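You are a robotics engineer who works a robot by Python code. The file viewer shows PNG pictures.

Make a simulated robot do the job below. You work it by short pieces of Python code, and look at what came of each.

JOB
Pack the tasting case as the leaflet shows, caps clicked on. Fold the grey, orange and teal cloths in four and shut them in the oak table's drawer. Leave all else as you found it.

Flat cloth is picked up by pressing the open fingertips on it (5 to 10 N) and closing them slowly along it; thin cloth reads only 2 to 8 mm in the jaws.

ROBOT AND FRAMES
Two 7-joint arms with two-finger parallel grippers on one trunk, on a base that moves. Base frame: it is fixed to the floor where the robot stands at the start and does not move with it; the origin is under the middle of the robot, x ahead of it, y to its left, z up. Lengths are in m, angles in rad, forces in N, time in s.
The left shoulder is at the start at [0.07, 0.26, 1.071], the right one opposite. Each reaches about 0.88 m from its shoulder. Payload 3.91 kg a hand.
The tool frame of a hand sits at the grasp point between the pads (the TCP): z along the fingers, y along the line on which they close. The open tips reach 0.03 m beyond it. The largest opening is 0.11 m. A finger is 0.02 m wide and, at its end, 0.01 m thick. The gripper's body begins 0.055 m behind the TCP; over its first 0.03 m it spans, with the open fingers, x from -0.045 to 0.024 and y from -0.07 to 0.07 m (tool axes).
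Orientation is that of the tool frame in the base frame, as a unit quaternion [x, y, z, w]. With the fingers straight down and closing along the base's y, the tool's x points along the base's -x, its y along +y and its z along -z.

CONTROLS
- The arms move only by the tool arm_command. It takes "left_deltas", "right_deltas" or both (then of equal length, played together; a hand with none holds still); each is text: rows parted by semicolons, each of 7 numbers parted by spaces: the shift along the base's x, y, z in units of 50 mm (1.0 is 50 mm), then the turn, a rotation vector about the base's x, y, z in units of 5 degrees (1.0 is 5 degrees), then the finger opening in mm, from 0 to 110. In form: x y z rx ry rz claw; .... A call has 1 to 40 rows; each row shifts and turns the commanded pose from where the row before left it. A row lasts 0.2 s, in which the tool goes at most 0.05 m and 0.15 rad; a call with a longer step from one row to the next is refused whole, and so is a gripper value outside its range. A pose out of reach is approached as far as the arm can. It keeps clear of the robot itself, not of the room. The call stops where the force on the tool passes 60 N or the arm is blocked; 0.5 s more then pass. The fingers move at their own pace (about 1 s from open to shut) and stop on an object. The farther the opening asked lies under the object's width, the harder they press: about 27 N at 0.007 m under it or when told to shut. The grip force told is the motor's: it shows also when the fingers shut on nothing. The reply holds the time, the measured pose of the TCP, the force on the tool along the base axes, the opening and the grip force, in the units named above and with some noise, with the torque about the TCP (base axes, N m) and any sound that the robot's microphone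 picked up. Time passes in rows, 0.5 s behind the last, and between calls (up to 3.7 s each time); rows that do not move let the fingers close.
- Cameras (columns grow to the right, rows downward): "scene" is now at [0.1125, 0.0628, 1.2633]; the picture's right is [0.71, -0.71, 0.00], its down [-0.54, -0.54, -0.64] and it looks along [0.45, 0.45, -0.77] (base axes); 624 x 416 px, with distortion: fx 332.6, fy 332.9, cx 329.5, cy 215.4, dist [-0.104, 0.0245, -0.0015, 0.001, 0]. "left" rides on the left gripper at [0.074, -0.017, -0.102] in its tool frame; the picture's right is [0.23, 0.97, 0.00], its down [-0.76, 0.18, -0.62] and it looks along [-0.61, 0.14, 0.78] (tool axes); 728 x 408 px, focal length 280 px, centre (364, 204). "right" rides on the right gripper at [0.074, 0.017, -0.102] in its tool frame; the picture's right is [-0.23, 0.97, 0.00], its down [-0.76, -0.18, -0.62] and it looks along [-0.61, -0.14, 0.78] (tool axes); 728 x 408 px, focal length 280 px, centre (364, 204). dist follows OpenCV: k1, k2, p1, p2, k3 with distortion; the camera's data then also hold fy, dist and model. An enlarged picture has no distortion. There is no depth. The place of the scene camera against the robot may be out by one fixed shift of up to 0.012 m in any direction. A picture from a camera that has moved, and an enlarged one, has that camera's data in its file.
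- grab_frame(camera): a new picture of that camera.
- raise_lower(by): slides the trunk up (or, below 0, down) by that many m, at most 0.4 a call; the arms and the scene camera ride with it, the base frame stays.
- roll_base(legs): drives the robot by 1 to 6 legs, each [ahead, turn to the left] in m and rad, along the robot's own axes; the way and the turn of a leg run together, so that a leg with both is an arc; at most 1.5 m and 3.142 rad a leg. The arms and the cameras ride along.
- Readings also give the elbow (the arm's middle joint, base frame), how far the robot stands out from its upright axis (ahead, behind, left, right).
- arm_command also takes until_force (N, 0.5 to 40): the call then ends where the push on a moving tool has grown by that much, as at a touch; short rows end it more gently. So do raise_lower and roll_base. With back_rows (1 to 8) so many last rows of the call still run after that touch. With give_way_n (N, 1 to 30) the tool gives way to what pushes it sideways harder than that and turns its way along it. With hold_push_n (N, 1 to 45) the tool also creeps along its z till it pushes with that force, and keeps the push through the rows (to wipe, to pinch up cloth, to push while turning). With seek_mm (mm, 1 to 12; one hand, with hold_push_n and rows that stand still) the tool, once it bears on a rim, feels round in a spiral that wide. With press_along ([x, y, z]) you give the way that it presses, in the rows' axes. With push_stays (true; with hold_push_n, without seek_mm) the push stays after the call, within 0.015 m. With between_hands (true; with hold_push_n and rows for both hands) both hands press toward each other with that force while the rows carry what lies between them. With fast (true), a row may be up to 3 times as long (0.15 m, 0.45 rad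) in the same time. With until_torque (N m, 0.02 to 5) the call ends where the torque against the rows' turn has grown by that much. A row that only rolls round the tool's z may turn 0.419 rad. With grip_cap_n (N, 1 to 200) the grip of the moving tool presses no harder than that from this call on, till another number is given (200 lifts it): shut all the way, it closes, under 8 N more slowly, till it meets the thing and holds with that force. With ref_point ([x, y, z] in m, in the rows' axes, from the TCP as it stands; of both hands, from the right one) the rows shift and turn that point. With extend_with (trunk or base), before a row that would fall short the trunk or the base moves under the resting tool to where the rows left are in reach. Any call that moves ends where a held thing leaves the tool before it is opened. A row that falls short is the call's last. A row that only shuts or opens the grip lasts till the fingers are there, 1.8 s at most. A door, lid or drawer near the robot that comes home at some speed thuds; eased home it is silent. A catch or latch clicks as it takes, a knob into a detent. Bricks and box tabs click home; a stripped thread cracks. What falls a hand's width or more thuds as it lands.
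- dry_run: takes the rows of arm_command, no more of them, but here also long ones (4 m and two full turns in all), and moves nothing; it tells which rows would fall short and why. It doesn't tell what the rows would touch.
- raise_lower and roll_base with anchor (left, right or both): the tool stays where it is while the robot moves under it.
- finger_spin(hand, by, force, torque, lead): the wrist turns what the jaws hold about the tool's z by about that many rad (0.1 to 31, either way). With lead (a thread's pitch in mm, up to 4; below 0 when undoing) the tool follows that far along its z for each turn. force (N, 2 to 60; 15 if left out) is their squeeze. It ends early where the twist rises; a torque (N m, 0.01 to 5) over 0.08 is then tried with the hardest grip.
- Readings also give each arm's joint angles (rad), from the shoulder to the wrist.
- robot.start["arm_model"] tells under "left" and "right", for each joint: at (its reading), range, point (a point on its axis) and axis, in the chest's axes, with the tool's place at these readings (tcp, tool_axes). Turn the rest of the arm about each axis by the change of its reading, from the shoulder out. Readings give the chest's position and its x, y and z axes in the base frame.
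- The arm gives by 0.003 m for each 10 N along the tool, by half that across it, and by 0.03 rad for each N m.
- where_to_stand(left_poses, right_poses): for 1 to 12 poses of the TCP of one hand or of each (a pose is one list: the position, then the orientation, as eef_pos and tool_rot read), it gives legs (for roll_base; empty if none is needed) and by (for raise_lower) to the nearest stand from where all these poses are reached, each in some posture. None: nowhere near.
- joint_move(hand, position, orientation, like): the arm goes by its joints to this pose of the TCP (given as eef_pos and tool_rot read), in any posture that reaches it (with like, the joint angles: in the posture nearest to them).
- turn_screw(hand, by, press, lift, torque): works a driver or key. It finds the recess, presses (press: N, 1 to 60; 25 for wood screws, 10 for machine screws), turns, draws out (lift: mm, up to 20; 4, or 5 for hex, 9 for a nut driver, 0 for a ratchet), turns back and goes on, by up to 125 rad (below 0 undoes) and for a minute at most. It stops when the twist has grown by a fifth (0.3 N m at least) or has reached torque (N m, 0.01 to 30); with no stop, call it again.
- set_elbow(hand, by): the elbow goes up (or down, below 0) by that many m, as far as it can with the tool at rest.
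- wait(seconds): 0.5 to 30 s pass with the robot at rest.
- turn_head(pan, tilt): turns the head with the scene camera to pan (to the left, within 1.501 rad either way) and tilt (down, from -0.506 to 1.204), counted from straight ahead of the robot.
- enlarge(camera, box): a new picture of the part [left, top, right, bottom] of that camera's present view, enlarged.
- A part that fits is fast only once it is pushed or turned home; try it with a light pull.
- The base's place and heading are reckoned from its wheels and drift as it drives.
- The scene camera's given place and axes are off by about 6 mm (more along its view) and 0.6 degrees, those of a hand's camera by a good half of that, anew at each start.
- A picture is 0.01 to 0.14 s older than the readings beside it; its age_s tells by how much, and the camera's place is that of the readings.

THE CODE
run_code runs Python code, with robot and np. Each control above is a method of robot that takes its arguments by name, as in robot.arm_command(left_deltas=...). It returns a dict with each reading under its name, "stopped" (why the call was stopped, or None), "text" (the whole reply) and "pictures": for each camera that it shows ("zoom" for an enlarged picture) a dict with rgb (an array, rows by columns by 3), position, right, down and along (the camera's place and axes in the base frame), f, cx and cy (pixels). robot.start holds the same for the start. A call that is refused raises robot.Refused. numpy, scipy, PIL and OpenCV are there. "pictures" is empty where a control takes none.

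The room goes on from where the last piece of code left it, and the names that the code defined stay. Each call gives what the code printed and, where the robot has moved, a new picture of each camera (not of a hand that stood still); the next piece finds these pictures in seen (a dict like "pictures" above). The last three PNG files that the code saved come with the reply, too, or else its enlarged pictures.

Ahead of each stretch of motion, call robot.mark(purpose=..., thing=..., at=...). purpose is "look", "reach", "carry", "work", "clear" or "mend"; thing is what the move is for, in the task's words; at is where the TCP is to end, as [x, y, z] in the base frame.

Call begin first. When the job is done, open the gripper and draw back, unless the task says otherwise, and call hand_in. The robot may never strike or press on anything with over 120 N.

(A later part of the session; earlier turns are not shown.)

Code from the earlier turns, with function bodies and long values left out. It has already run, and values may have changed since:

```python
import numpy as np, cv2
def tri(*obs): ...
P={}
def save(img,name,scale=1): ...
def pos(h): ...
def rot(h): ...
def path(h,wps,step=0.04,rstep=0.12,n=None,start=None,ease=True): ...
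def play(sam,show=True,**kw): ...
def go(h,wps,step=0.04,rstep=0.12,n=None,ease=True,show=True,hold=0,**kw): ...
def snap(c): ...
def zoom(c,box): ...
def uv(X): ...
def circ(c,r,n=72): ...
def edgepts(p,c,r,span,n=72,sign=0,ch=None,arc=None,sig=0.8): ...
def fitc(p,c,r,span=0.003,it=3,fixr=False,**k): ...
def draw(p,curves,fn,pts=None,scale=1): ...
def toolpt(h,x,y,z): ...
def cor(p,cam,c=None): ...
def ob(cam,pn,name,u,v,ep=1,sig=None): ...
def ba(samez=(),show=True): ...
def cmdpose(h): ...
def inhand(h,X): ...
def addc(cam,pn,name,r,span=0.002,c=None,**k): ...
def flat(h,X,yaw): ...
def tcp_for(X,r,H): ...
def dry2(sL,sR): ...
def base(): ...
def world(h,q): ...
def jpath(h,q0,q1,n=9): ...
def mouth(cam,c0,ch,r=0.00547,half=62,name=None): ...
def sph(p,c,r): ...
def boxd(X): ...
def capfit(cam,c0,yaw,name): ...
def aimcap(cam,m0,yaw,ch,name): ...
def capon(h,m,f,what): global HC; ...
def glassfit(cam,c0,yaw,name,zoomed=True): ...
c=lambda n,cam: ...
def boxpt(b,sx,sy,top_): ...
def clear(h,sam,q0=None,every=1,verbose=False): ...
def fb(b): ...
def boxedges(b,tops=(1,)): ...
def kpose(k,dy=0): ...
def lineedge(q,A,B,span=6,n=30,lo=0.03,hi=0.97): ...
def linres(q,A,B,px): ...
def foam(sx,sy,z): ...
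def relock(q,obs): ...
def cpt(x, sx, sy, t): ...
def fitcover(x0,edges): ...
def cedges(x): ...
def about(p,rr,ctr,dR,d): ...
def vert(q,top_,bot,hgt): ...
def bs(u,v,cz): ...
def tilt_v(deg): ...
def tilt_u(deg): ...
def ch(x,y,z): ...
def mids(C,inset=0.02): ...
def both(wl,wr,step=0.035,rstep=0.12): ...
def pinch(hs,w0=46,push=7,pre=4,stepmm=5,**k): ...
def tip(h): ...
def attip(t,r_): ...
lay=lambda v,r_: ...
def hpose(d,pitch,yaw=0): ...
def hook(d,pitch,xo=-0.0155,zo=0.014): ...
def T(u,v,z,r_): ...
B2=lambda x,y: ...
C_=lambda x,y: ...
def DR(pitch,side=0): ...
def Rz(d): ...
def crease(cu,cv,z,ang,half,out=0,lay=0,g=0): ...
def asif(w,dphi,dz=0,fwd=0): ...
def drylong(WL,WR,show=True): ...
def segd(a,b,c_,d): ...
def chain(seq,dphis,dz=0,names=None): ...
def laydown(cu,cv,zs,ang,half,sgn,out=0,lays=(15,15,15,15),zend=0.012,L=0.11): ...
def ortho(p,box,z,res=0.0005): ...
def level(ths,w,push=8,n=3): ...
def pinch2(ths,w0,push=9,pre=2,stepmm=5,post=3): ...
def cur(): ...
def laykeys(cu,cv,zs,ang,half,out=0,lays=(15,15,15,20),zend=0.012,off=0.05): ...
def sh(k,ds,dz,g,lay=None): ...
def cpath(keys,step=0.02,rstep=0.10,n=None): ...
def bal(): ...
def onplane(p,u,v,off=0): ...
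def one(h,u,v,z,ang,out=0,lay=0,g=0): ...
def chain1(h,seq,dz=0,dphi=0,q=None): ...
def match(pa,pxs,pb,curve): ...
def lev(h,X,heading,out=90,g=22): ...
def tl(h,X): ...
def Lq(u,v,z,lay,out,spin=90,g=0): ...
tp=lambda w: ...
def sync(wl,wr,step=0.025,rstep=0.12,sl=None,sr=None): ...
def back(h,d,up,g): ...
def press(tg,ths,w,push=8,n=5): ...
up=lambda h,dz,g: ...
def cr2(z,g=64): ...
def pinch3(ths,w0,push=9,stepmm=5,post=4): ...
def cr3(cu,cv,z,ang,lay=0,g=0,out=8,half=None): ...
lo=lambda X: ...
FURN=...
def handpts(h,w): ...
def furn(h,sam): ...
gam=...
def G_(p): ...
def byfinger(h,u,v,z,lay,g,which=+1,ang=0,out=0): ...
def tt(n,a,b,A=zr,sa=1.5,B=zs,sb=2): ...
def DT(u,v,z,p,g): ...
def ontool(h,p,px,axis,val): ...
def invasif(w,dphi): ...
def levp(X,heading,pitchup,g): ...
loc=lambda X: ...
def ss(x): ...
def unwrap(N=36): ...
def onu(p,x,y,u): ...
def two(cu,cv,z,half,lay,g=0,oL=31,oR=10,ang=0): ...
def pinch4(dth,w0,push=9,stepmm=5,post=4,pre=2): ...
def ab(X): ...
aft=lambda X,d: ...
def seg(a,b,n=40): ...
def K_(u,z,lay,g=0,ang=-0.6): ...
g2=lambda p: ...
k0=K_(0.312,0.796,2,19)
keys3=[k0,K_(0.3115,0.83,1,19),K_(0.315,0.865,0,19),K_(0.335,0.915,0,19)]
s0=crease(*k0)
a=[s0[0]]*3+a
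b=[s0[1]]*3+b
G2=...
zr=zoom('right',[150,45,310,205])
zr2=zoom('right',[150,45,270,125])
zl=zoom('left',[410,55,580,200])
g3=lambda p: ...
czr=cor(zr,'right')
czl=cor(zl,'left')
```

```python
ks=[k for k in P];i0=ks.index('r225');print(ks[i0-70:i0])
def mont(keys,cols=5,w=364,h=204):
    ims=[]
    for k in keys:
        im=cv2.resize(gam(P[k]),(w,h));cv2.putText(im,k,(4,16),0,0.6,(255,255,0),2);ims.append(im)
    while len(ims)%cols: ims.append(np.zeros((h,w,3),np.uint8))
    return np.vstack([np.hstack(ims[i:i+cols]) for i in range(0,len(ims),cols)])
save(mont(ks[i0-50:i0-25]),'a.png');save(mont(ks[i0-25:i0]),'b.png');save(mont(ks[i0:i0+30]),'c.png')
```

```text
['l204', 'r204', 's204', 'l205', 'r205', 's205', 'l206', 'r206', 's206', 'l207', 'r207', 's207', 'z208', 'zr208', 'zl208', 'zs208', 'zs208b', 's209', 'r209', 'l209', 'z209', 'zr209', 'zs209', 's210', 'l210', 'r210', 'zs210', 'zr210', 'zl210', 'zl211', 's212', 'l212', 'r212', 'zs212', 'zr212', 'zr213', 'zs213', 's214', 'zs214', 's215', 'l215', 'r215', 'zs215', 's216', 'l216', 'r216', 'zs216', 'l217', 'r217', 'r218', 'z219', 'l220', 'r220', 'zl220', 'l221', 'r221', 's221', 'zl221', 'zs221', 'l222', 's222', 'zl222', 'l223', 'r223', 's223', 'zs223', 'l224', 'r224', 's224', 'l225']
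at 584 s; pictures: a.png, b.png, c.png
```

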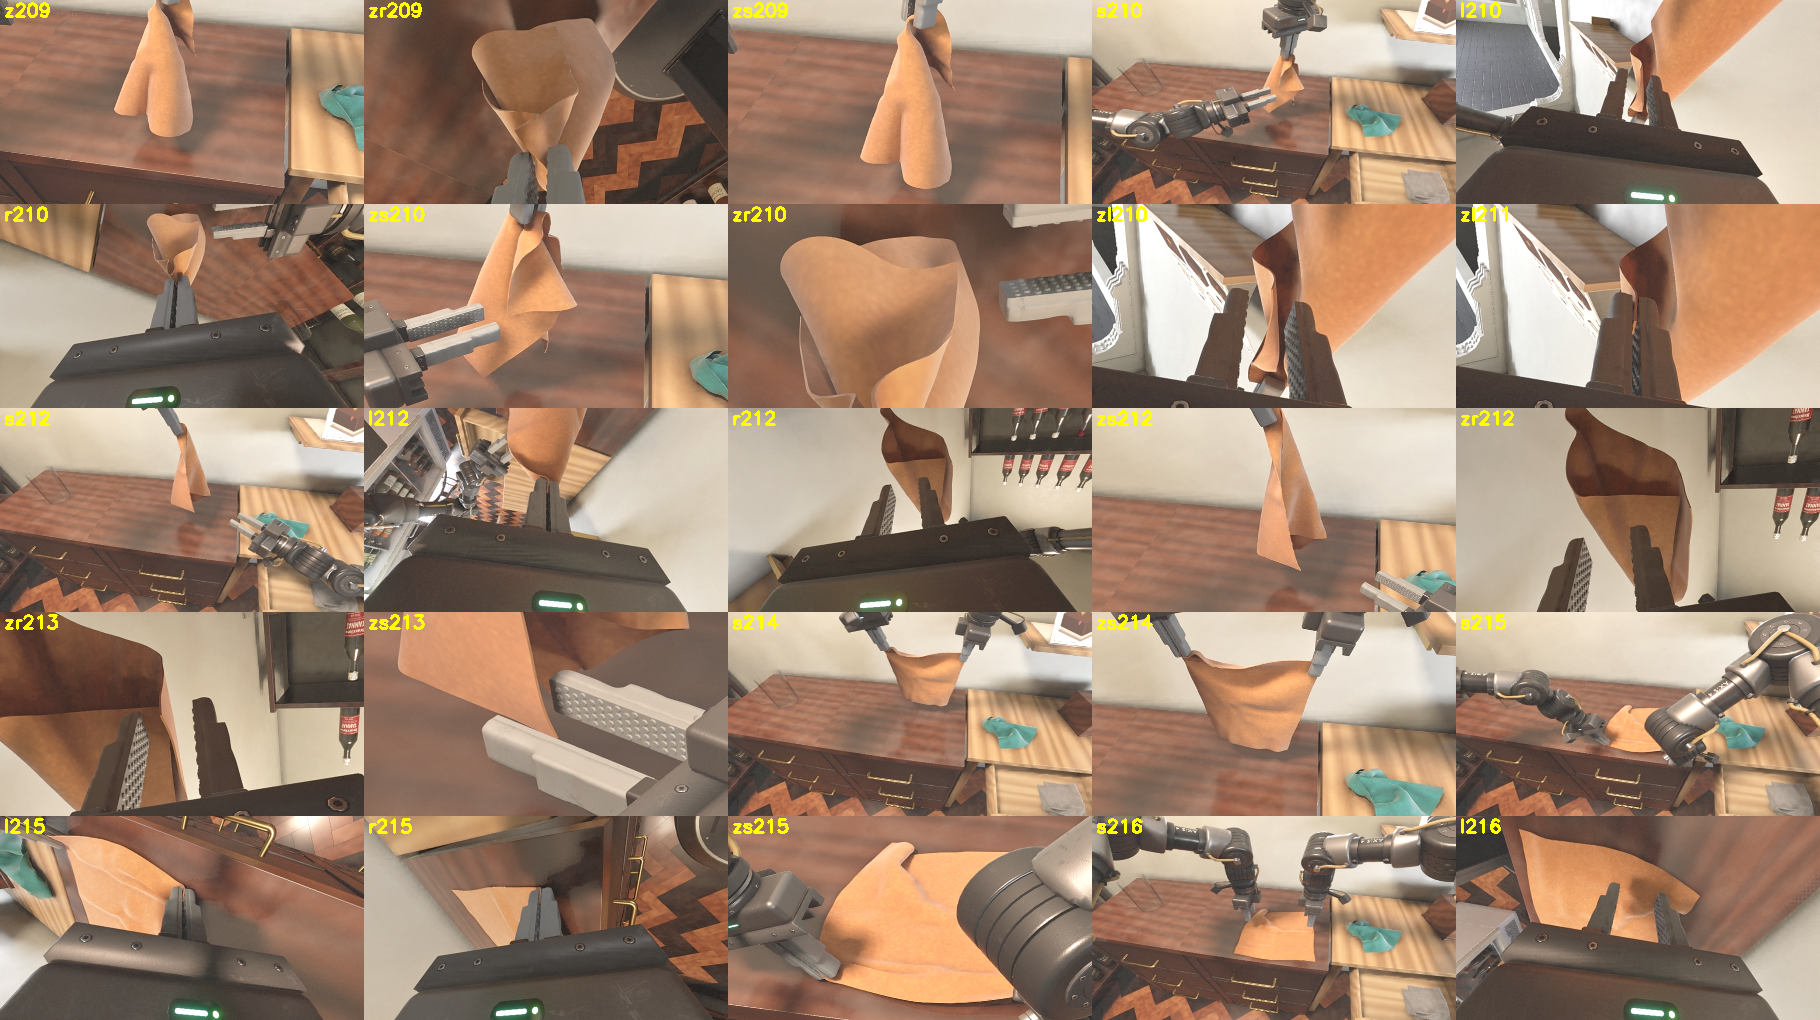

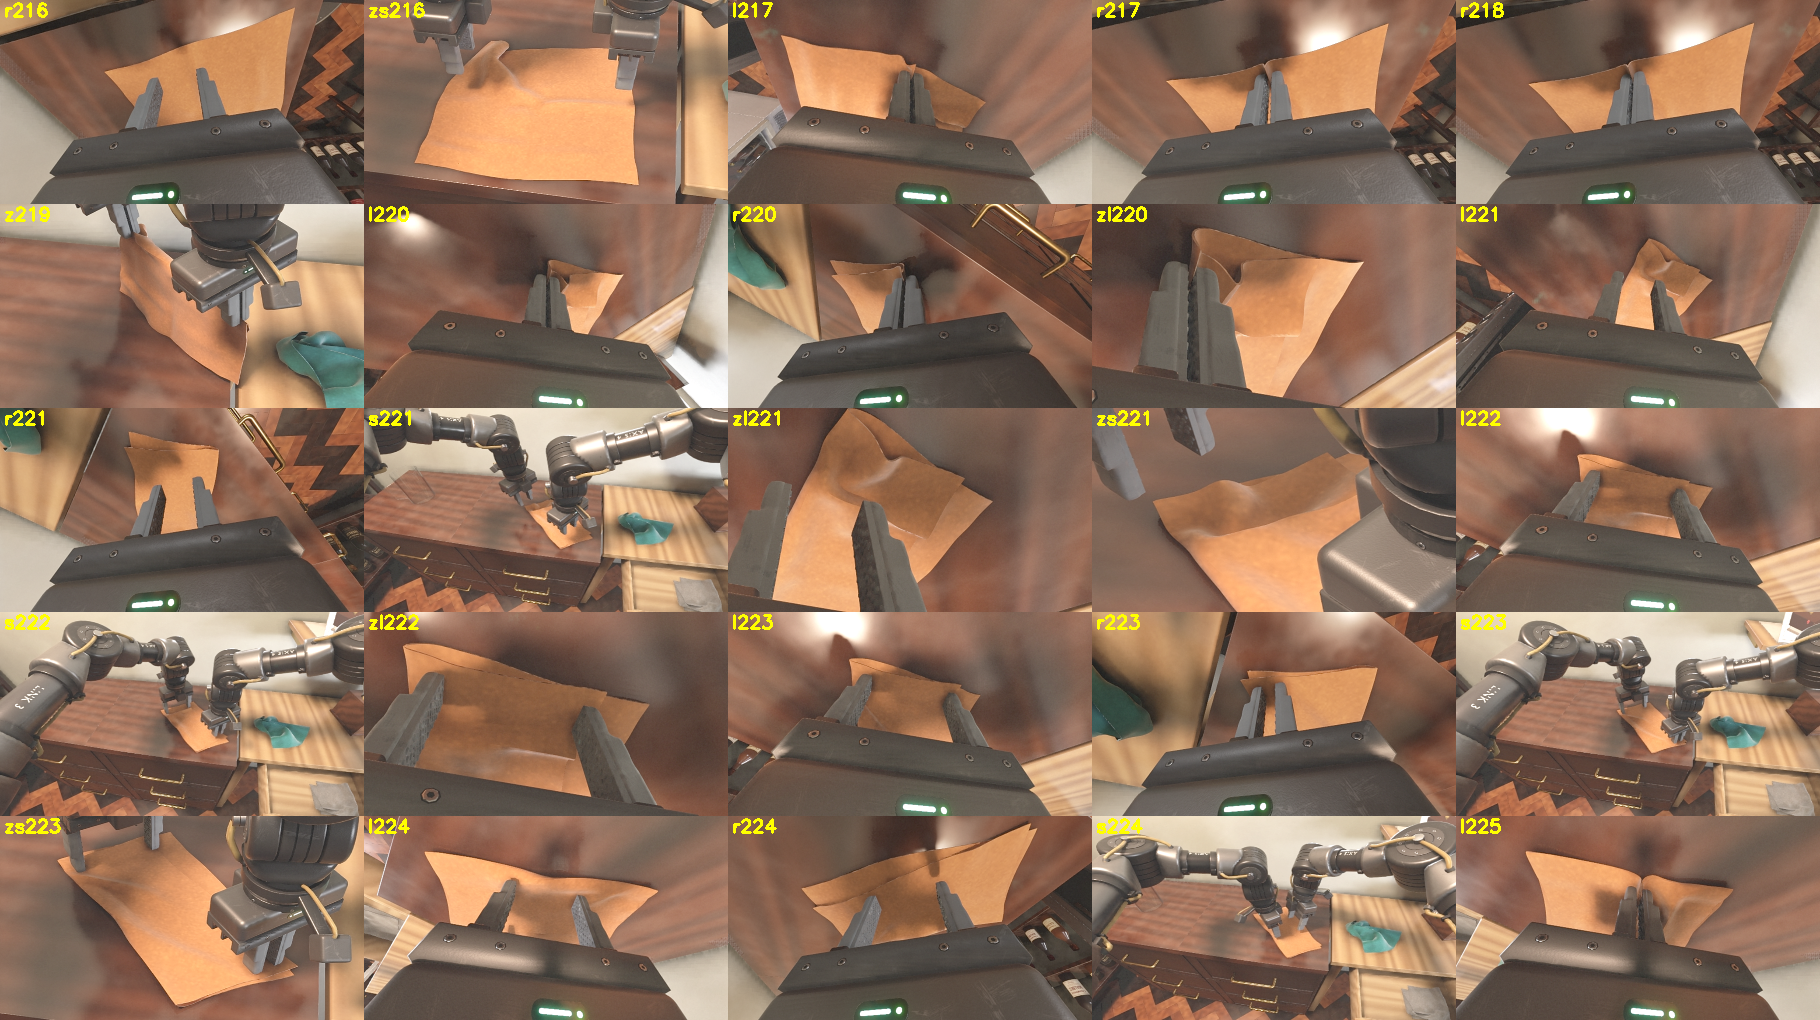

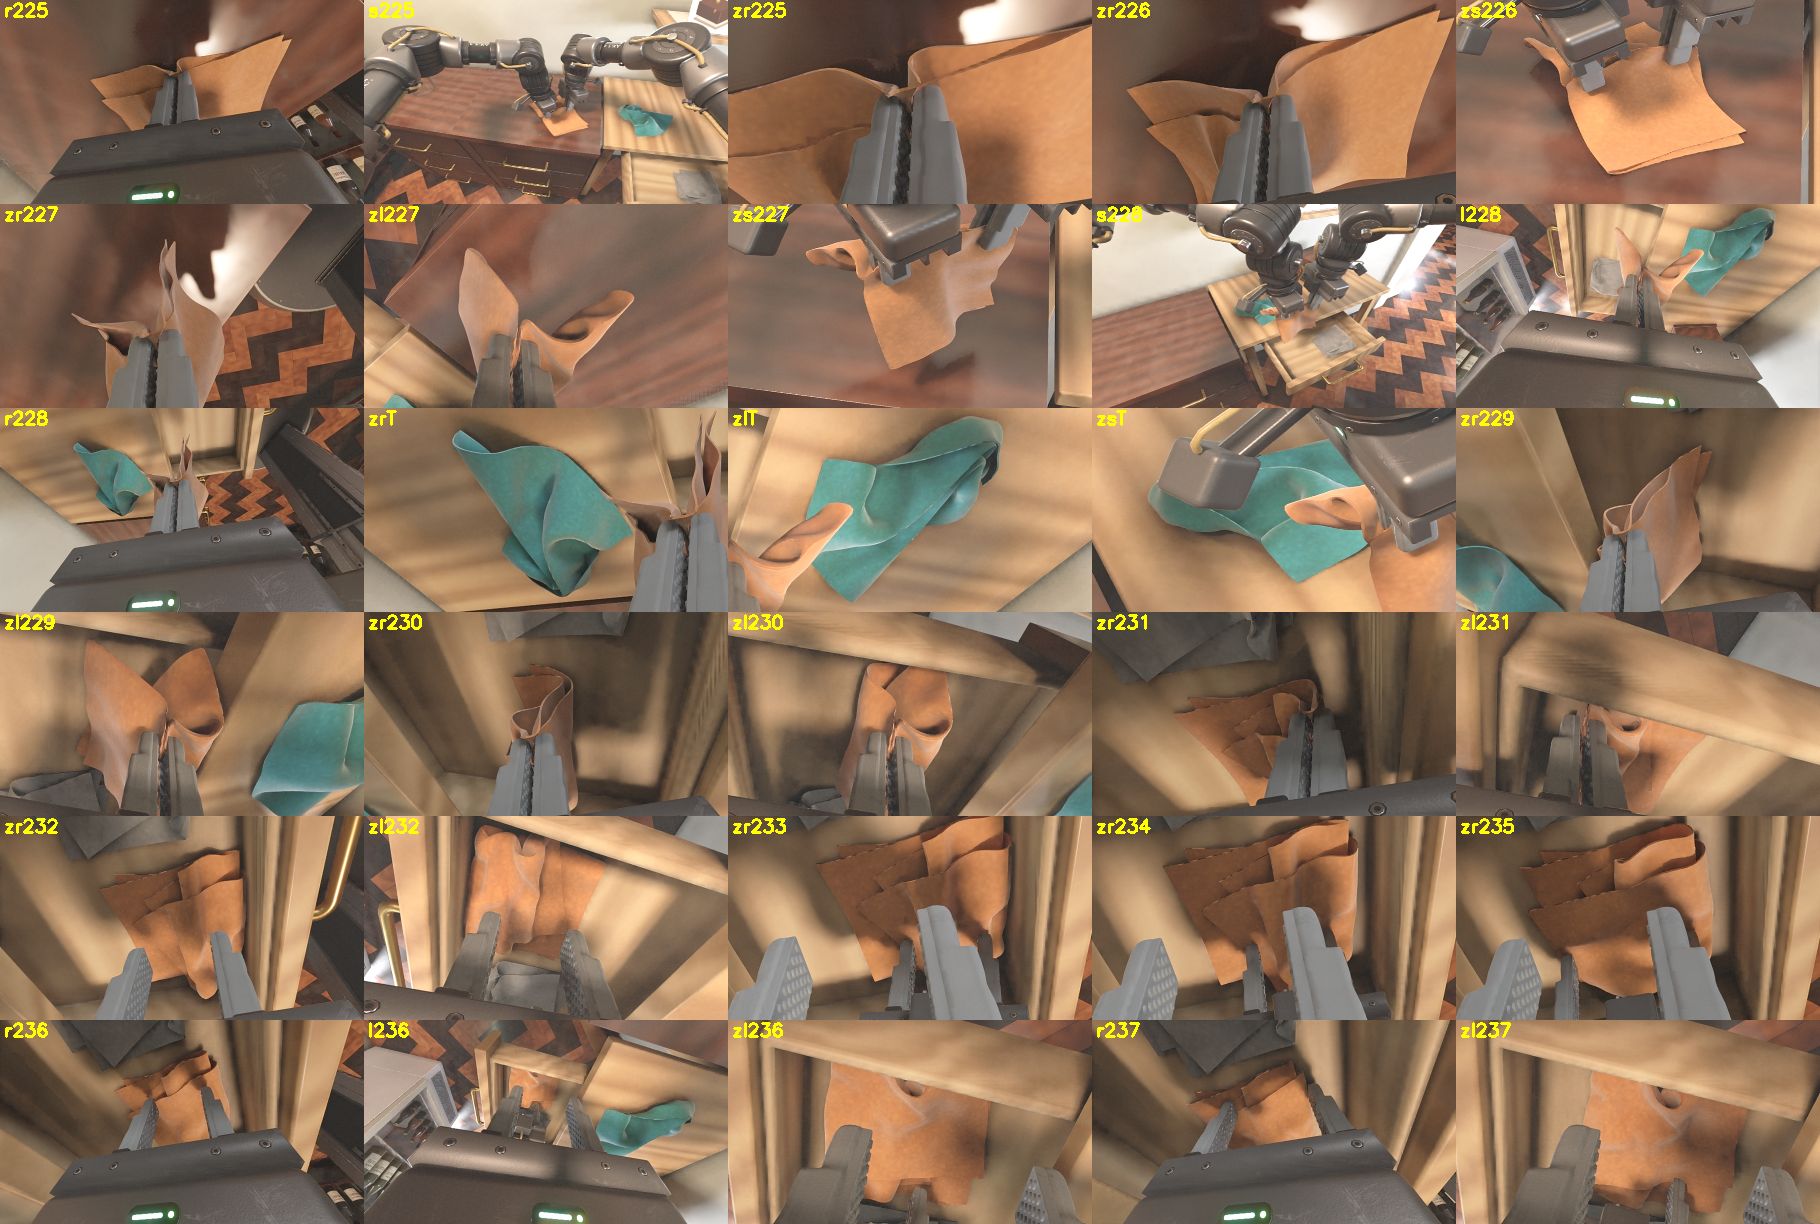

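```python
FURN['table']=((0.442,-0.07,0.871),(0.85,0.575,0.90))
PL=lambda u,v,z,g,p=40:one('left',u,v,z,-90,-p,0,g)
wl=[one('left',0.345,0.425,0.925,-25,0,0,24),PL(0.375,0.385,0.895,30,36),PL(0.405,0.368,0.84,30),PL(0.432,0.365,0.803,30)]
wr=[one('right',0.335,0.27,0.925,0,10,0,19),one('right',0.345,0.20,0.925,0,12,0,19),one('right',0.35,0.175,0.92,0,12,0,19),one('right',0.35,0.17,0.92,0,12,0,19)]
a,b=sync(wl,wr,step=0.02,rstep=0.11);print(len(a))
furn('left',a+[PL(0.447,0.365,0.776,30)]);furn('right',b)
print(min(np.linalg.norm(handpts('left',x)[:,None]-handpts('right',y)[None],axis=2).min() for x,y in zip(a,b)))
chain(list(zip(a,b))[::3]+[(a[-1],b[-1]),(PL(0.447,0.365,0.776,30),b[-1])],[0]*30)
ok=dry2(a,b)
```

```text
24
left {'table': (0.028, 24), 'panel': (0.043, 20), 'fwall': (0.045, 21), 'lwall': (0.039, 21), 'rwall': (0.164, 23), 'cab': (0.147, 0)}
right {'table': (0.075, 23), 'panel': (0.068, 0), 'fwall': (0.075, 0), 'lwall': (0.144, 0), 'rwall': (0.075, 23), 'cab': (0.238, 0)}
0.01589311488920747
0 L err 0.00 m 0.32 [ 1.69  0.01 -1.91  2.01 -1.15 -0.13  2.52] | R err 0.00 m 0.46 [ 1.74  0.23 -2.02  1.89 -1.01  0.11  1.02] | arms 0.130
1 L err 0.00 m 0.32 [ 1.74 -0.03 -1.94  1.93 -1.15  0.02  2.19] | R err 0.00 m 0.46 [ 1.76  0.34 -2.05  1.82 -1.    0.19  0.85] | arms 0.173
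2 L err 0.00 m 0.25 [ 1.78 -0.15 -2.01  1.84 -1.19  0.07  1.94] | R err 0.00 m 0.46 [ 1.77  0.38 -2.06  1.76 -1.    0.24  0.76] | arms 0.182
3 L err 0.00 m 0.11 [ 1.81 -0.29 -2.09  1.77 -1.23  0.07  1.73] | R err 0.00 m 0.46 [ 1.77  0.39 -2.07  1.71 -1.    0.27  0.7 ] | arms 0.187
4 L err 0.00 m 0.00 [ 1.78 -0.4  -2.13  1.71 -1.33  0.01  1.51] | R err 0.00 m 0.46 [ 1.77  0.41 -2.08  1.66 -1.01  0.3   0.65] | arms 0.202
5 L err 1.79 m 0.00 [ 1.7  -0.4  -2.11  1.7  -1.47 -0.17  1.27] | R err 0.00 m 0.46 [ 1.76  0.42 -2.09  1.61 -1.01  0.33  0.59] | arms 0.228
6 L err 2.90 m 0.00 [ 1.6  -0.4  -2.18  1.59 -1.47 -0.31  1.11] | R err 0.00 m 0.45 [ 1.76  0.42 -2.11  1.54 -1.01  0.37  0.52] | arms 0.247
7 L err 2.00 m 0.00 [ 1.44 -0.4  -2.23  1.37 -1.47 -0.44  0.96] | R err 0.00 m 0.45 [ 1.75  0.43 -2.12  1.49 -1.02  0.39  0.47] | arms 0.260
8 L err 1.18 m 0.00 [ 1.38 -0.4  -2.23  1.27 -1.47 -0.48  0.9 ] | R err 0.00 m 0.44 [ 1.75  0.43 -2.11  1.48 -1.02  0.39  0.46] | arms 0.263
9 L err 0.00 m 0.00 [ 1.28 -0.4  -2.22  1.12 -1.46 -0.55  0.8 ] | R err 0.00 m 0.44 [ 1.75  0.43 -2.11  1.48 -1.03  0.39  0.46] | arms 0.271
left hand would fall short: row 15, 16, 17, 19 (row 15: joint 2, 5 at its end (1 is at the shoulder); short by 0.003 m and 0.052 rad; the last pose is in reach with the trunk moved by 0.1 m; with extend_with the robot looks for a place from which the rows are in reach)
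at 584 s; pictures: scene
```

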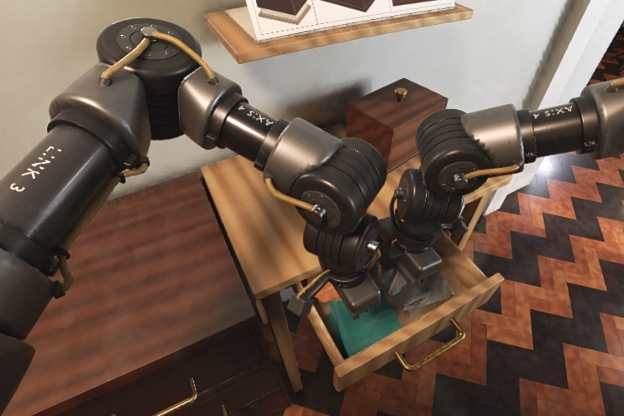

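```python
PR=lambda u,v,z,g,p=40,ang=90:one('right',u,v,z,ang,-p,0,g)
wr=[one('right',0.34,0.35,0.922,20,0,0,24),PR(0.375,0.358,0.895,30,34),PR(0.405,0.363,0.84,30),PR(0.432,0.365,0.803,30)]
wl=[one('left',0.35,0.50,0.94,0,16,0,19),one('left',0.37,0.55,0.96,0,24,0,19),one('left',0.378,0.56,0.965,0,26,0,19),one('left',0.38,0.56,0.965,0,27,0,19)]
a,b=sync(wl,wr,step=0.02,rstep=0.11);print(len(a))
furn('left',a);furn('right',b+[PR(0.447,0.365,0.776,30)])
print(min(np.linalg.norm(handpts('left',x)[:,None]-handpts('right',y)[None],axis=2).min() for x,y in zip(a,b)))
chain(list(zip(a,b))[::3]+[(a[-1],b[-1]),(a[-1],PR(0.447,0.365,0.776,30))],[0]*30)
ok=dry2(a,b)
```

```text
24
left {'table': (0.074, 23), 'panel': (0.071, 0), 'fwall': (0.078, 0), 'lwall': (0.074, 1), 'rwall': (0.301, 0), 'cab': (0.063, 23)}
right {'table': (0.028, 24), 'panel': (0.043, 20), 'fwall': (0.045, 21), 'lwall': (0.04, 24), 'rwall': (0.163, 21), 'cab': (0.148, 23)}
0.01731537305787324
0 L err 0.00 m 0.32 [ 1.69  0.04 -1.91  2.07 -1.15 -0.18  2.59] | R err 0.00 m 0.45 [ 1.75  0.2  -2.02  1.89 -1.02  0.1   1.02] | arms 0.131
1 L err 0.00 m 0.18 [ 1.73  0.18 -1.92  2.33 -1.12 -0.34  2.7 ] | R err 0.00 m 0.41 [ 1.79  0.11 -2.05  1.9  -1.05  0.08  0.85] | arms 0.182
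2 L err 0.00 m 0.07 [ 1.75  0.26 -1.94  2.44 -1.1  -0.41  2.72] | R err 0.00 m 0.42 [ 1.81  0.07 -2.08  1.96 -1.05 -0.07  0.66] | arms 0.200
3 L err 0.00 m 0.02 [ 1.76  0.3  -1.96  2.5  -1.08 -0.46  2.71] | R err 0.00 m 0.45 [ 1.8   0.06 -2.12  2.04 -1.02 -0.28  0.45] | arms 0.212
4 L err 0.20 m 0.00 [ 2.07  0.14 -2.48  2.51 -0.45 -0.56  2.55] | R err 0.00 m 0.41 [ 1.76  0.08 -2.15  2.1  -0.97 -0.5   0.19] | arms 0.234
5 L err 1.26 m 0.00 [ 2.09  0.17 -2.57  2.51 -0.33 -0.57  2.43] | R err 0.00 m 0.37 [ 1.7   0.15 -2.16  2.14 -0.87 -0.7  -0.2 ] | arms 0.260
6 L err 2.12 m 0.00 [ 2.08  0.27 -2.57  2.51 -0.33 -0.56  2.34] | R err 0.01 m 0.37 [ 1.58  0.21 -2.19  2.08 -0.64 -0.85 -0.61] | arms 0.285
7 L err 2.51 m 0.00 [ 2.06  0.34 -2.57  2.51 -0.32 -0.56  2.26] | R err 0.01 m 0.32 [ 1.45  0.19 -2.24  1.9  -0.38 -0.87 -0.87] | arms 0.302
8 L err 2.52 m 0.00 [ 2.06  0.36 -2.57  2.51 -0.32 -0.56  2.24] | R err 0.00 m 0.34 [ 1.4   0.18 -2.23  1.82 -0.35 -0.84 -0.94] | arms 0.305
9 L err 2.52 m 0.00 [ 2.06  0.36 -2.57  2.51 -0.32 -0.56  2.24] | R err 0.00 m 0.34 [ 1.34  0.16 -2.23  1.71 -0.29 -0.8  -1.02] | arms 0.313
left hand would fall short: row 14, 15, 16, 17, 19, 21 (row 14: joint 3, 4 at its end (1 is at the shoulder); short by 0.004 m and 0.0 rad; the last pose is in reach with the trunk moved by 0.1 m; with extend_with the robot looks for a place from which the rows are in reach)
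at 584 s; pictures: scene
```

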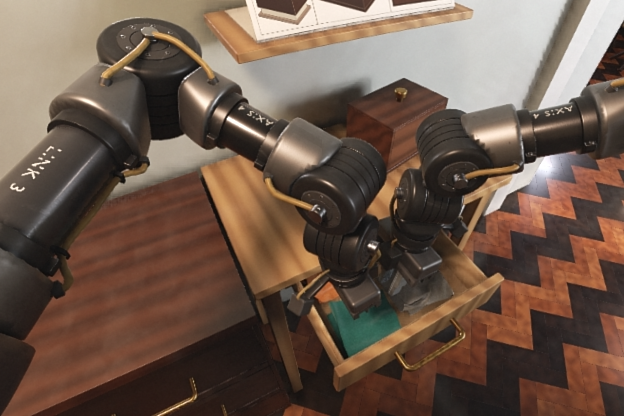

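```python
wl=[one('left',0.355,0.48,0.935,0,11,0,19),one('left',0.368,0.497,0.948,0,12,0,19),one('left',0.37,0.499,0.95,0,12,0,19),one('left',0.37,0.50,0.95,0,12,0,19)]
a,b=sync(wl,wr,step=0.02,rstep=0.11);print(len(a))
print(min(np.linalg.norm(handpts('left',x)[:,None]-handpts('right',y)[None],axis=2).min() for x,y in zip(a[2:],b[2:])))
chain(list(zip(a,b))[::3]+[(a[-1],b[-1])],[0]*30)
ok=dry2(a,b)
```

```text
24
0.02057007980081562
0 L err 0.00 m 0.32 [ 1.69  0.04 -1.91  2.05 -1.15 -0.16  2.59] | R err 0.00 m 0.45 [ 1.75  0.19 -2.02  1.89 -1.02  0.1   1.01] | arms 0.128
1 L err 0.00 m 0.26 [ 1.74  0.17 -1.92  2.25 -1.13 -0.24  2.65] | R err 0.00 m 0.41 [ 1.8   0.1  -2.06  1.9  -1.06  0.08  0.81] | arms 0.160
2 L err 0.00 m 0.24 [ 1.75  0.19 -1.93  2.28 -1.12 -0.24  2.65] | R err 0.00 m 0.43 [ 1.81  0.07 -2.09  1.97 -1.04 -0.1   0.63] | arms 0.157
3 L err 0.00 m 0.22 [ 1.76  0.2  -1.93  2.29 -1.11 -0.24  2.65] | R err 0.00 m 0.44 [ 1.79  0.06 -2.12  2.05 -1.01 -0.31  0.42] | arms 0.161
4 L err 0.00 m 0.21 [ 1.78  0.22 -1.94  2.31 -1.1  -0.24  2.65] | R err 0.00 m 0.41 [ 1.76  0.08 -2.15  2.11 -0.97 -0.52  0.15] | arms 0.175
5 L err 0.00 m 0.19 [ 1.79  0.23 -1.95  2.32 -1.09 -0.24  2.64] | R err 0.00 m 0.37 [ 1.69  0.16 -2.16  2.14 -0.86 -0.71 -0.24] | arms 0.197
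6 L err 0.00 m 0.18 [ 1.8   0.24 -1.95  2.33 -1.08 -0.24  2.64] | R err 0.01 m 0.37 [ 1.57  0.21 -2.19  2.07 -0.63 -0.85 -0.63] | arms 0.215
7 L err 0.00 m 0.18 [ 1.81  0.25 -1.96  2.33 -1.08 -0.24  2.64] | R err 0.00 m 0.32 [ 1.44  0.19 -2.24  1.9  -0.39 -0.87 -0.88] | arms 0.229
8 L err 0.00 m 0.18 [ 1.81  0.24 -1.96  2.33 -1.07 -0.24  2.64] | R err 0.00 m 0.34 [ 1.4   0.19 -2.23  1.82 -0.35 -0.84 -0.94] | arms 0.233
every row is in reach
at 584 s; pictures: scene
```

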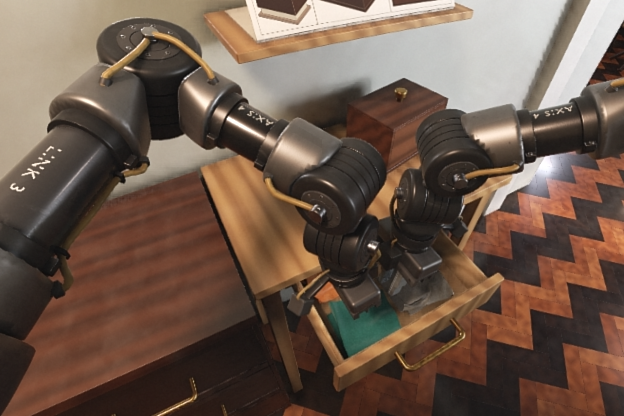

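```python
robot.mark(purpose='mend',thing='orange cloth',at=list(PR(0.447,0.365,0.776,30)[0]))
play({'left':a,'right':b})
pl=snap('left');pr=snap('right');cl,cr_=cor(pl,'left'),cor(pr,'right')
zl=zoom('left',[340,70,520,200]);save(g2(zl),'a.png',1.5)
```

```text
t=589.8 stopped=None
 left: p=[0.2781, 0.5617, 0.9788] z=[ 0.036 -0.207 -0.978] y=[0.986 0.169 0.   ] F=[-0.1, -0.6, -0.5] T=[0.06, -0.02, 0.0] w=0.0189 g=0.0 elb=[0.438, 0.761, 1.311]
 right: p=[0.3438, 0.4295, 0.825] z=[ 0.632  0.108 -0.767] y=[ 0.168 -0.986 -0.001] F=[-0.5, 0.1, -0.3] T=[-0.05, -0.1, -0.02] w=0.0294 g=0.1 elb=[0.152, 0.178, 1.159]
  | left joints allow a turn about the tool's z of: [5.585, -0.349]
  | right joints allow a turn about the tool's z of: [5.76, -2.269]
at 590 s; pictures: scene, right, left, a.png
```

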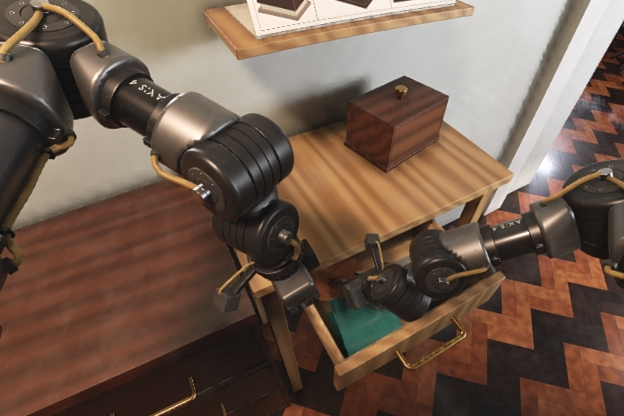

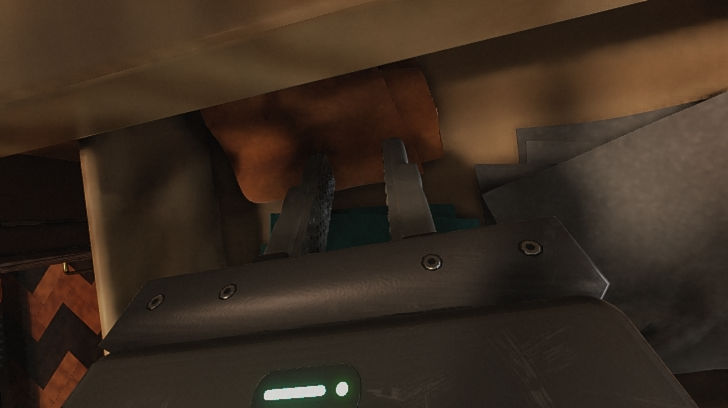

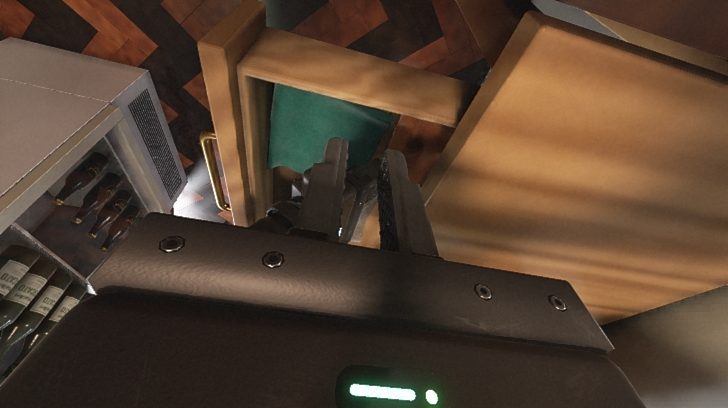

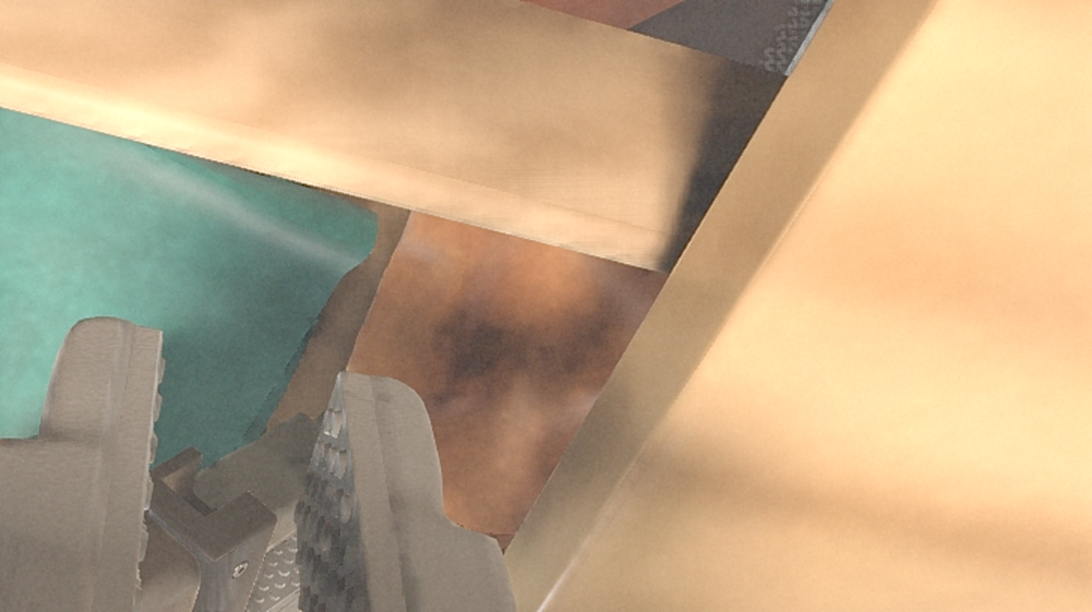

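```python
robot.mark(purpose='mend',thing='orange cloth',at=list(PR(0.449,0.362,0.78,30)[0]))
go('right',[PR(0.449,0.362,0.782,30)],step=0.01)
s=[(pos('right'),rot('right'),float(g)) for g in(30,30,30,30,26,22,18,14)]
r=play({'right':s},hold_push_n=5,press_along=[0,0,-1])
print(uv(tip('right')))
zr=zoom('right',[260,90,460,220]);save(g2(zr),'a.png',1.5)
```

```text
t=591.2 stopped=None
 left: p=[0.2774, 0.5618, 0.9791] z=[ 0.037 -0.209 -0.977] y=[0.986 0.169 0.002] F=[0.0, -0.5, -0.7] T=[0.04, -0.02, 0.0] w=0.0189 g=0.1 elb=[0.438, 0.761, 1.311]
 right: p=[0.36, 0.4312, 0.8078] z=[ 0.636  0.106 -0.764] y=[ 0.165 -0.986  0.001] F=[-2.9, 0.1, 8.3] T=[-0.16, -0.15, -0.05] w=0.0294 g=0.1 elb=[0.155, 0.188, 1.147]
  | right joints allow a turn about the tool's z of: [5.236, -2.269]
t=593.3 stopped=None
 left: p=[0.2777, 0.5618, 0.9791] z=[ 0.037 -0.209 -0.977] y=[0.986 0.169 0.002] F=[-0.2, -0.4, -0.4] T=[0.04, -0.04, 0.0] w=0.0189 g=0.0 elb=[0.438, 0.761, 1.312]
 right: p=[0.3607, 0.431, 0.8077] z=[ 0.634  0.106 -0.766] y=[ 0.165 -0.986  0.001] F=[-0.6, 0.3, 5.0] T=[-0.1, -0.11, -0.06] w=0.0135 g=1.4 elb=[0.155, 0.188, 1.147]
  | right joints allow a turn about the tool's z of: [5.236, -2.269]
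[0.4487 0.3624 0.7847]
at 593 s; pictures: scene, right, a.png
```

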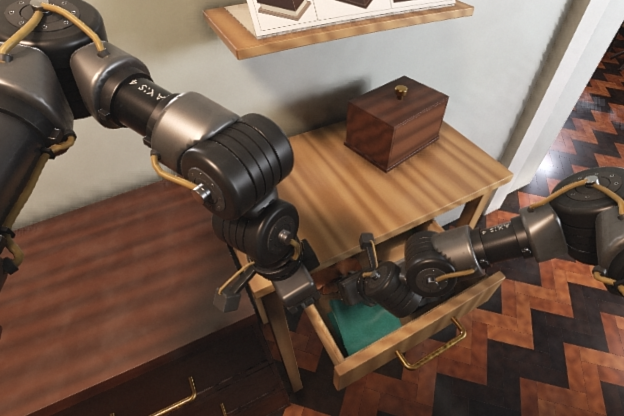

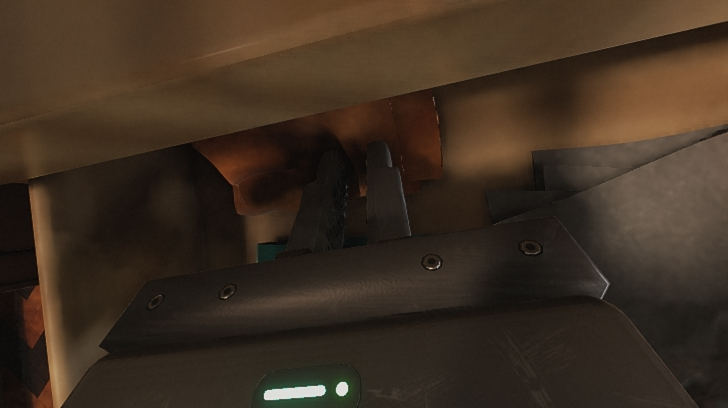

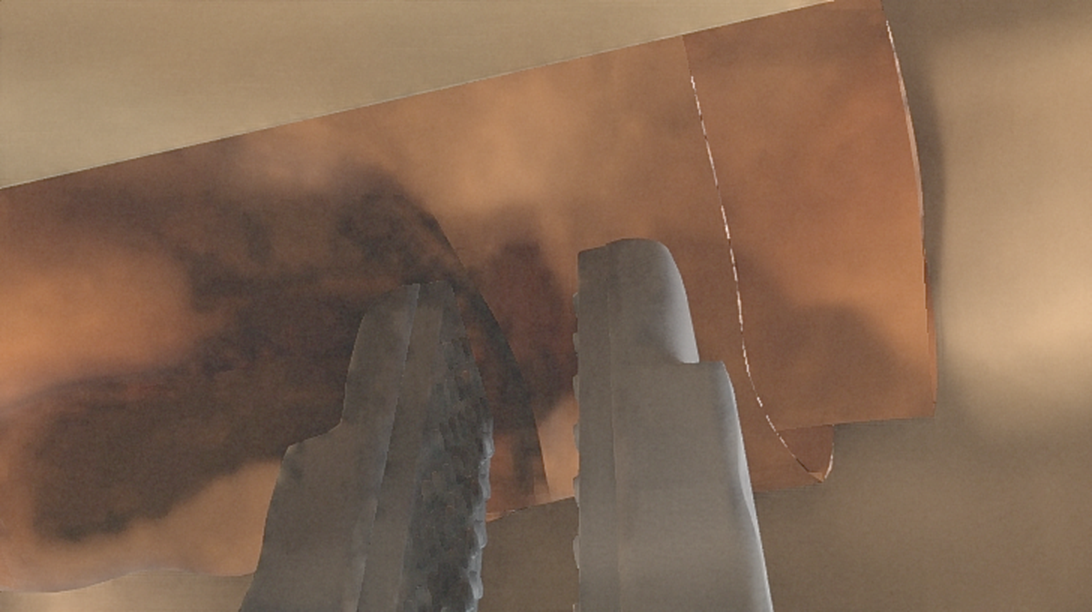

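```python
robot.mark(purpose='mend',thing='orange cloth',at=list(pos('right')))
s=[(pos('right'),rot('right'),float(g)) for g in(0,0)]
r=play({'right':s},hold_push_n=3,press_along=[0,0,-1])
zr=zoom('right',[260,90,460,220]);save(g2(zr),'a.png',1.5)
wr=[PR(0.442,0.362,0.82,0,38),PR(0.424,0.362,0.86,0,34),PR(0.418,0.362,0.91,0,26),PR(0.42,0.362,0.98,0,14)]
b=path('right',wr,step=0.018);furn('right',b);chain1('right',b[::3])
```

```text
t=598.7 stopped=None
 left: p=[0.2779, 0.5618, 0.979] z=[ 0.037 -0.209 -0.977] y=[0.986 0.169 0.002] F=[-0.2, -0.4, -0.4] T=[0.04, -0.04, 0.0] w=0.0189 g=0.1 elb=[0.438, 0.761, 1.312]
 right: p=[0.3606, 0.4316, 0.8076] z=[ 0.636  0.108 -0.764] y=[ 0.166 -0.986 -0.001] F=[-1.1, 0.7, 3.1] T=[-0.04, -0.12, -0.04] w=0.0022 g=9.2 elb=[0.154, 0.188, 1.147]
  | right joints allow a turn about the tool's z of: [5.236, -2.269]
right {'table': (0.011, 5), 'panel': (0.069, 1), 'fwall': (0.061, 0), 'lwall': (0.042, 0), 'rwall': (0.162, 2), 'cab': (0.15, 0)}
0 err 0.00 m 0.44 [ 1.34  0.2  -2.13  1.76 -0.4  -0.81 -1.01] elbow [0.18 0.16 1.15] wrist [0.31 0.36 0.96]
1 err 0.00 m 0.51 [ 1.45  0.21 -2.05  1.88 -0.67 -0.77 -0.79] elbow [0.19 0.15 1.19] wrist [0.3  0.36 1.02]
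2 err 0.00 m 0.57 [ 1.58  0.18 -2.    1.95 -0.89 -0.6  -0.56] elbow [0.2  0.16 1.24] wrist [0.31 0.36 1.07]
3 err 0.00 m 0.44 [ 1.72  0.14 -1.94  1.93 -1.03 -0.34 -0.46] elbow [0.21 0.17 1.29] wrist [0.33 0.36 1.13]
4 err 0.00 m 0.36 [ 1.82  0.11 -1.89  1.85 -1.11 -0.07 -0.46] elbow [0.21 0.18 1.34] wrist [0.36 0.36 1.19]
at 599 s; pictures: scene, right, a.png
```

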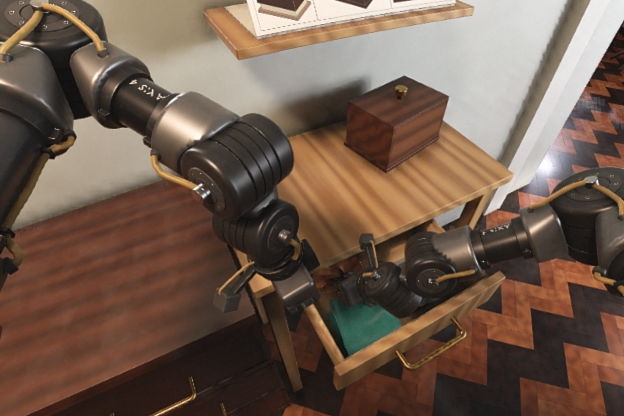

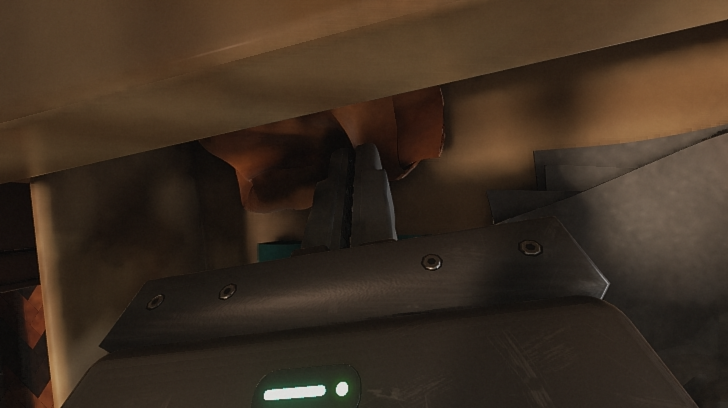

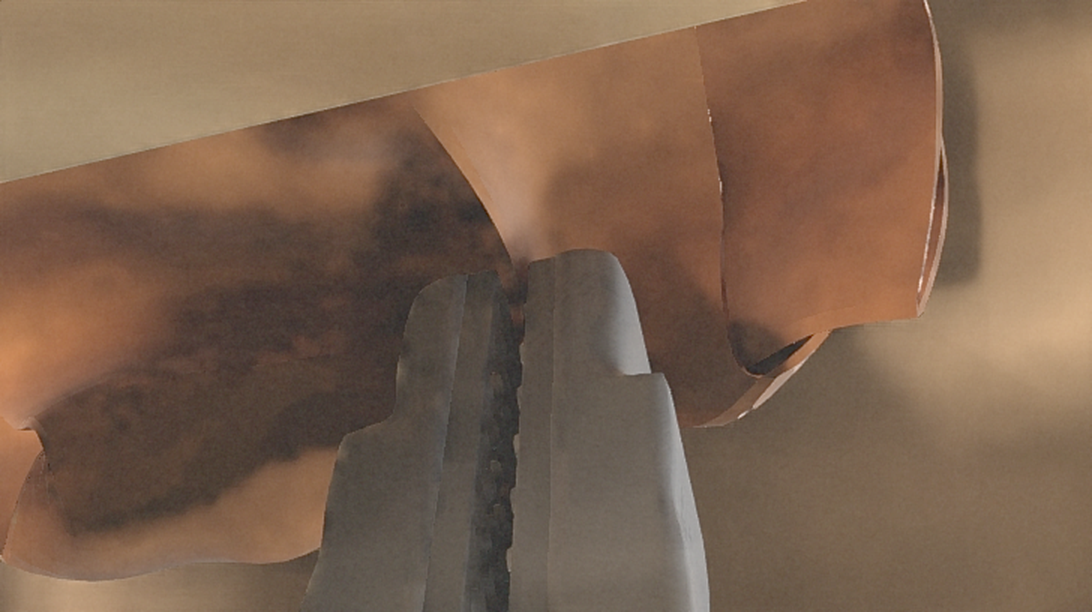

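```python
robot.mark(purpose='mend',thing='orange cloth',at=list(b[-1][0]))
play({'right':b})
zl=zoom('left',[300,60,520,220]);save(g2(zl),'a.png',1.5)
z1=zoom('scene',[290,220,450,380]);save(G_(z1),'z1.png',1.5)
```

```text
t=601.9 stopped=None
 left: p=[0.2781, 0.5615, 0.9788] z=[ 0.036 -0.207 -0.978] y=[0.986 0.169 0.   ] F=[-0.1, -0.7, -0.4] T=[0.08, -0.03, 0.0] w=0.0189 g=0.1 elb=[0.438, 0.761, 1.312]
 right: p=[0.3449, 0.4265, 1.0076] z=[ 0.233  0.047 -0.971] y=[ 0.166 -0.986 -0.008] F=[-0.1, 0.2, -0.7] T=[-0.04, -0.02, -0.02] w=0.0022 g=8.6 elb=[0.177, 0.218, 1.339]
  | right joints allow a turn about the tool's z of: [3.491, -2.618]
at 603 s; pictures: scene, right, a.png, z1.png
```

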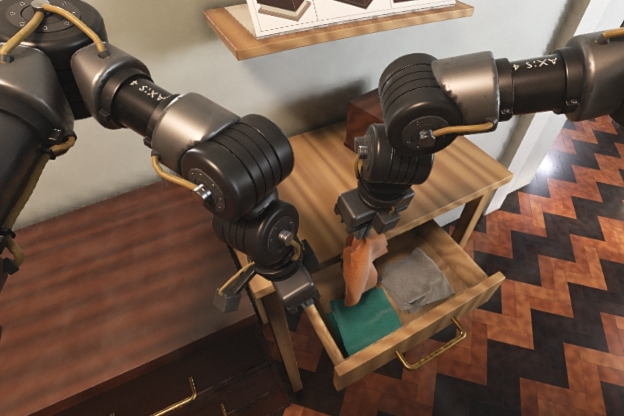

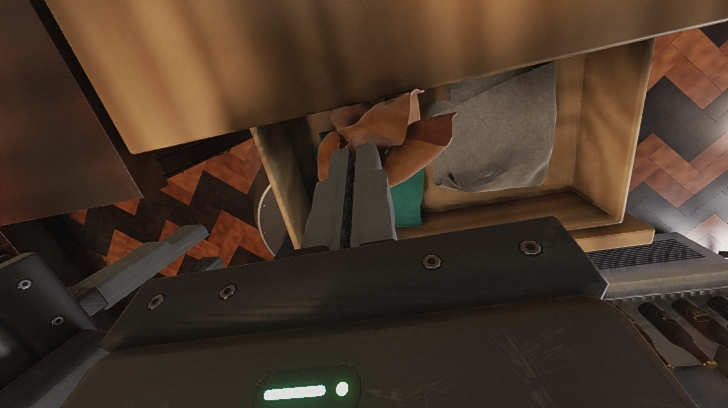

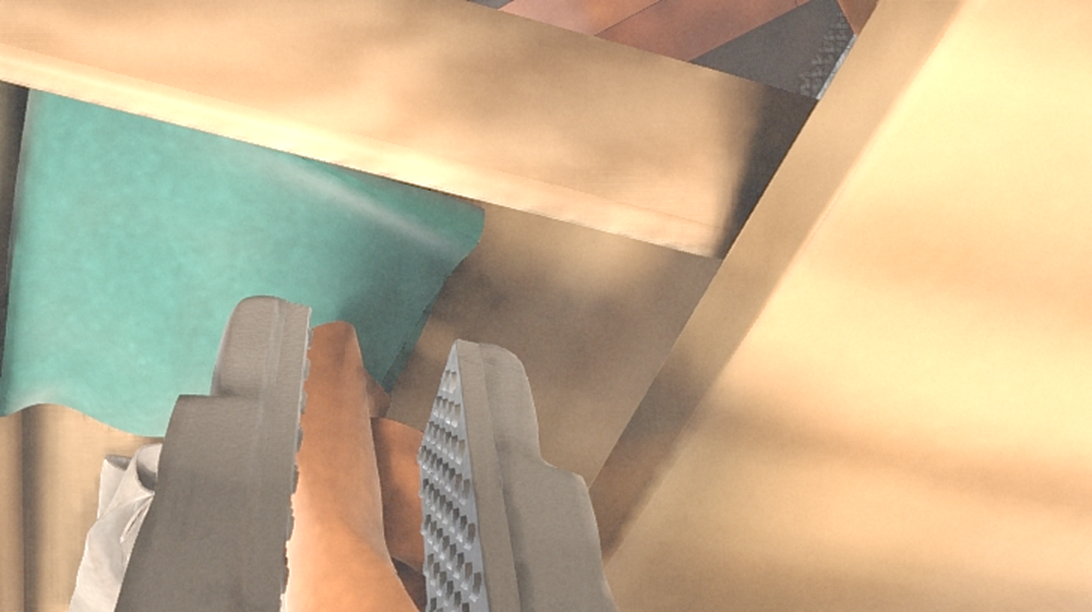

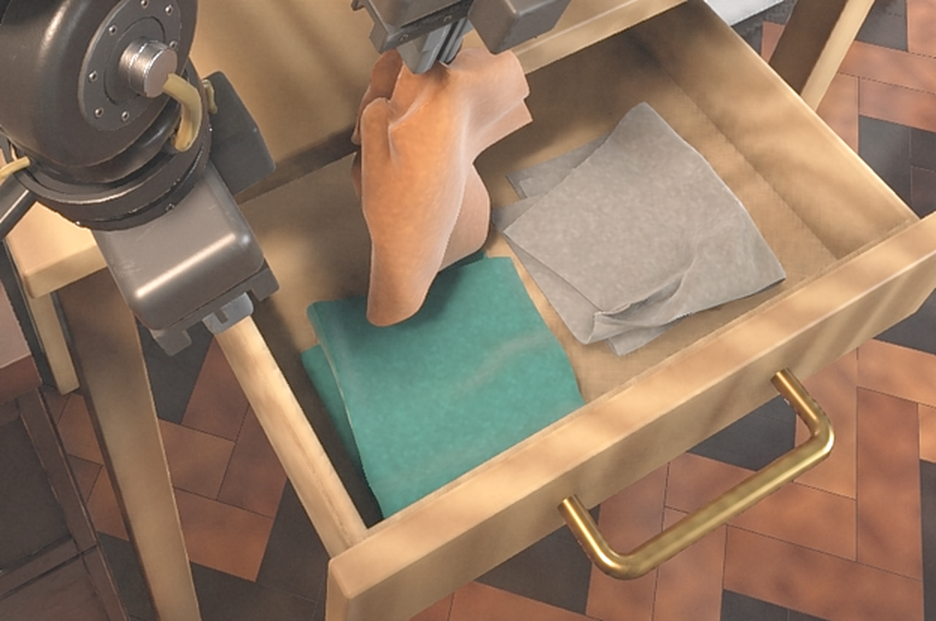

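```python
zg=zoom('right',[410,55,580,205]);zs=zoom('scene',[368,240,460,320]);pr=snap('right')
P['zg300']=zg;P['zs300']=zs
save(g2(zg),'a.png',2);save(G_(zs),'b.png',2)
save(np.hstack([ortho(G2(cor(zg,'right')),(0.27,0.47,0.12,0.33),0.774,0.0003),ortho(G_(cor(zs,'scene')),(0.27,0.47,0.12,0.33),0.774,0.0003)]),'o.png')
```

```text
at 603 s; pictures: a.png, b.png, o.png
```

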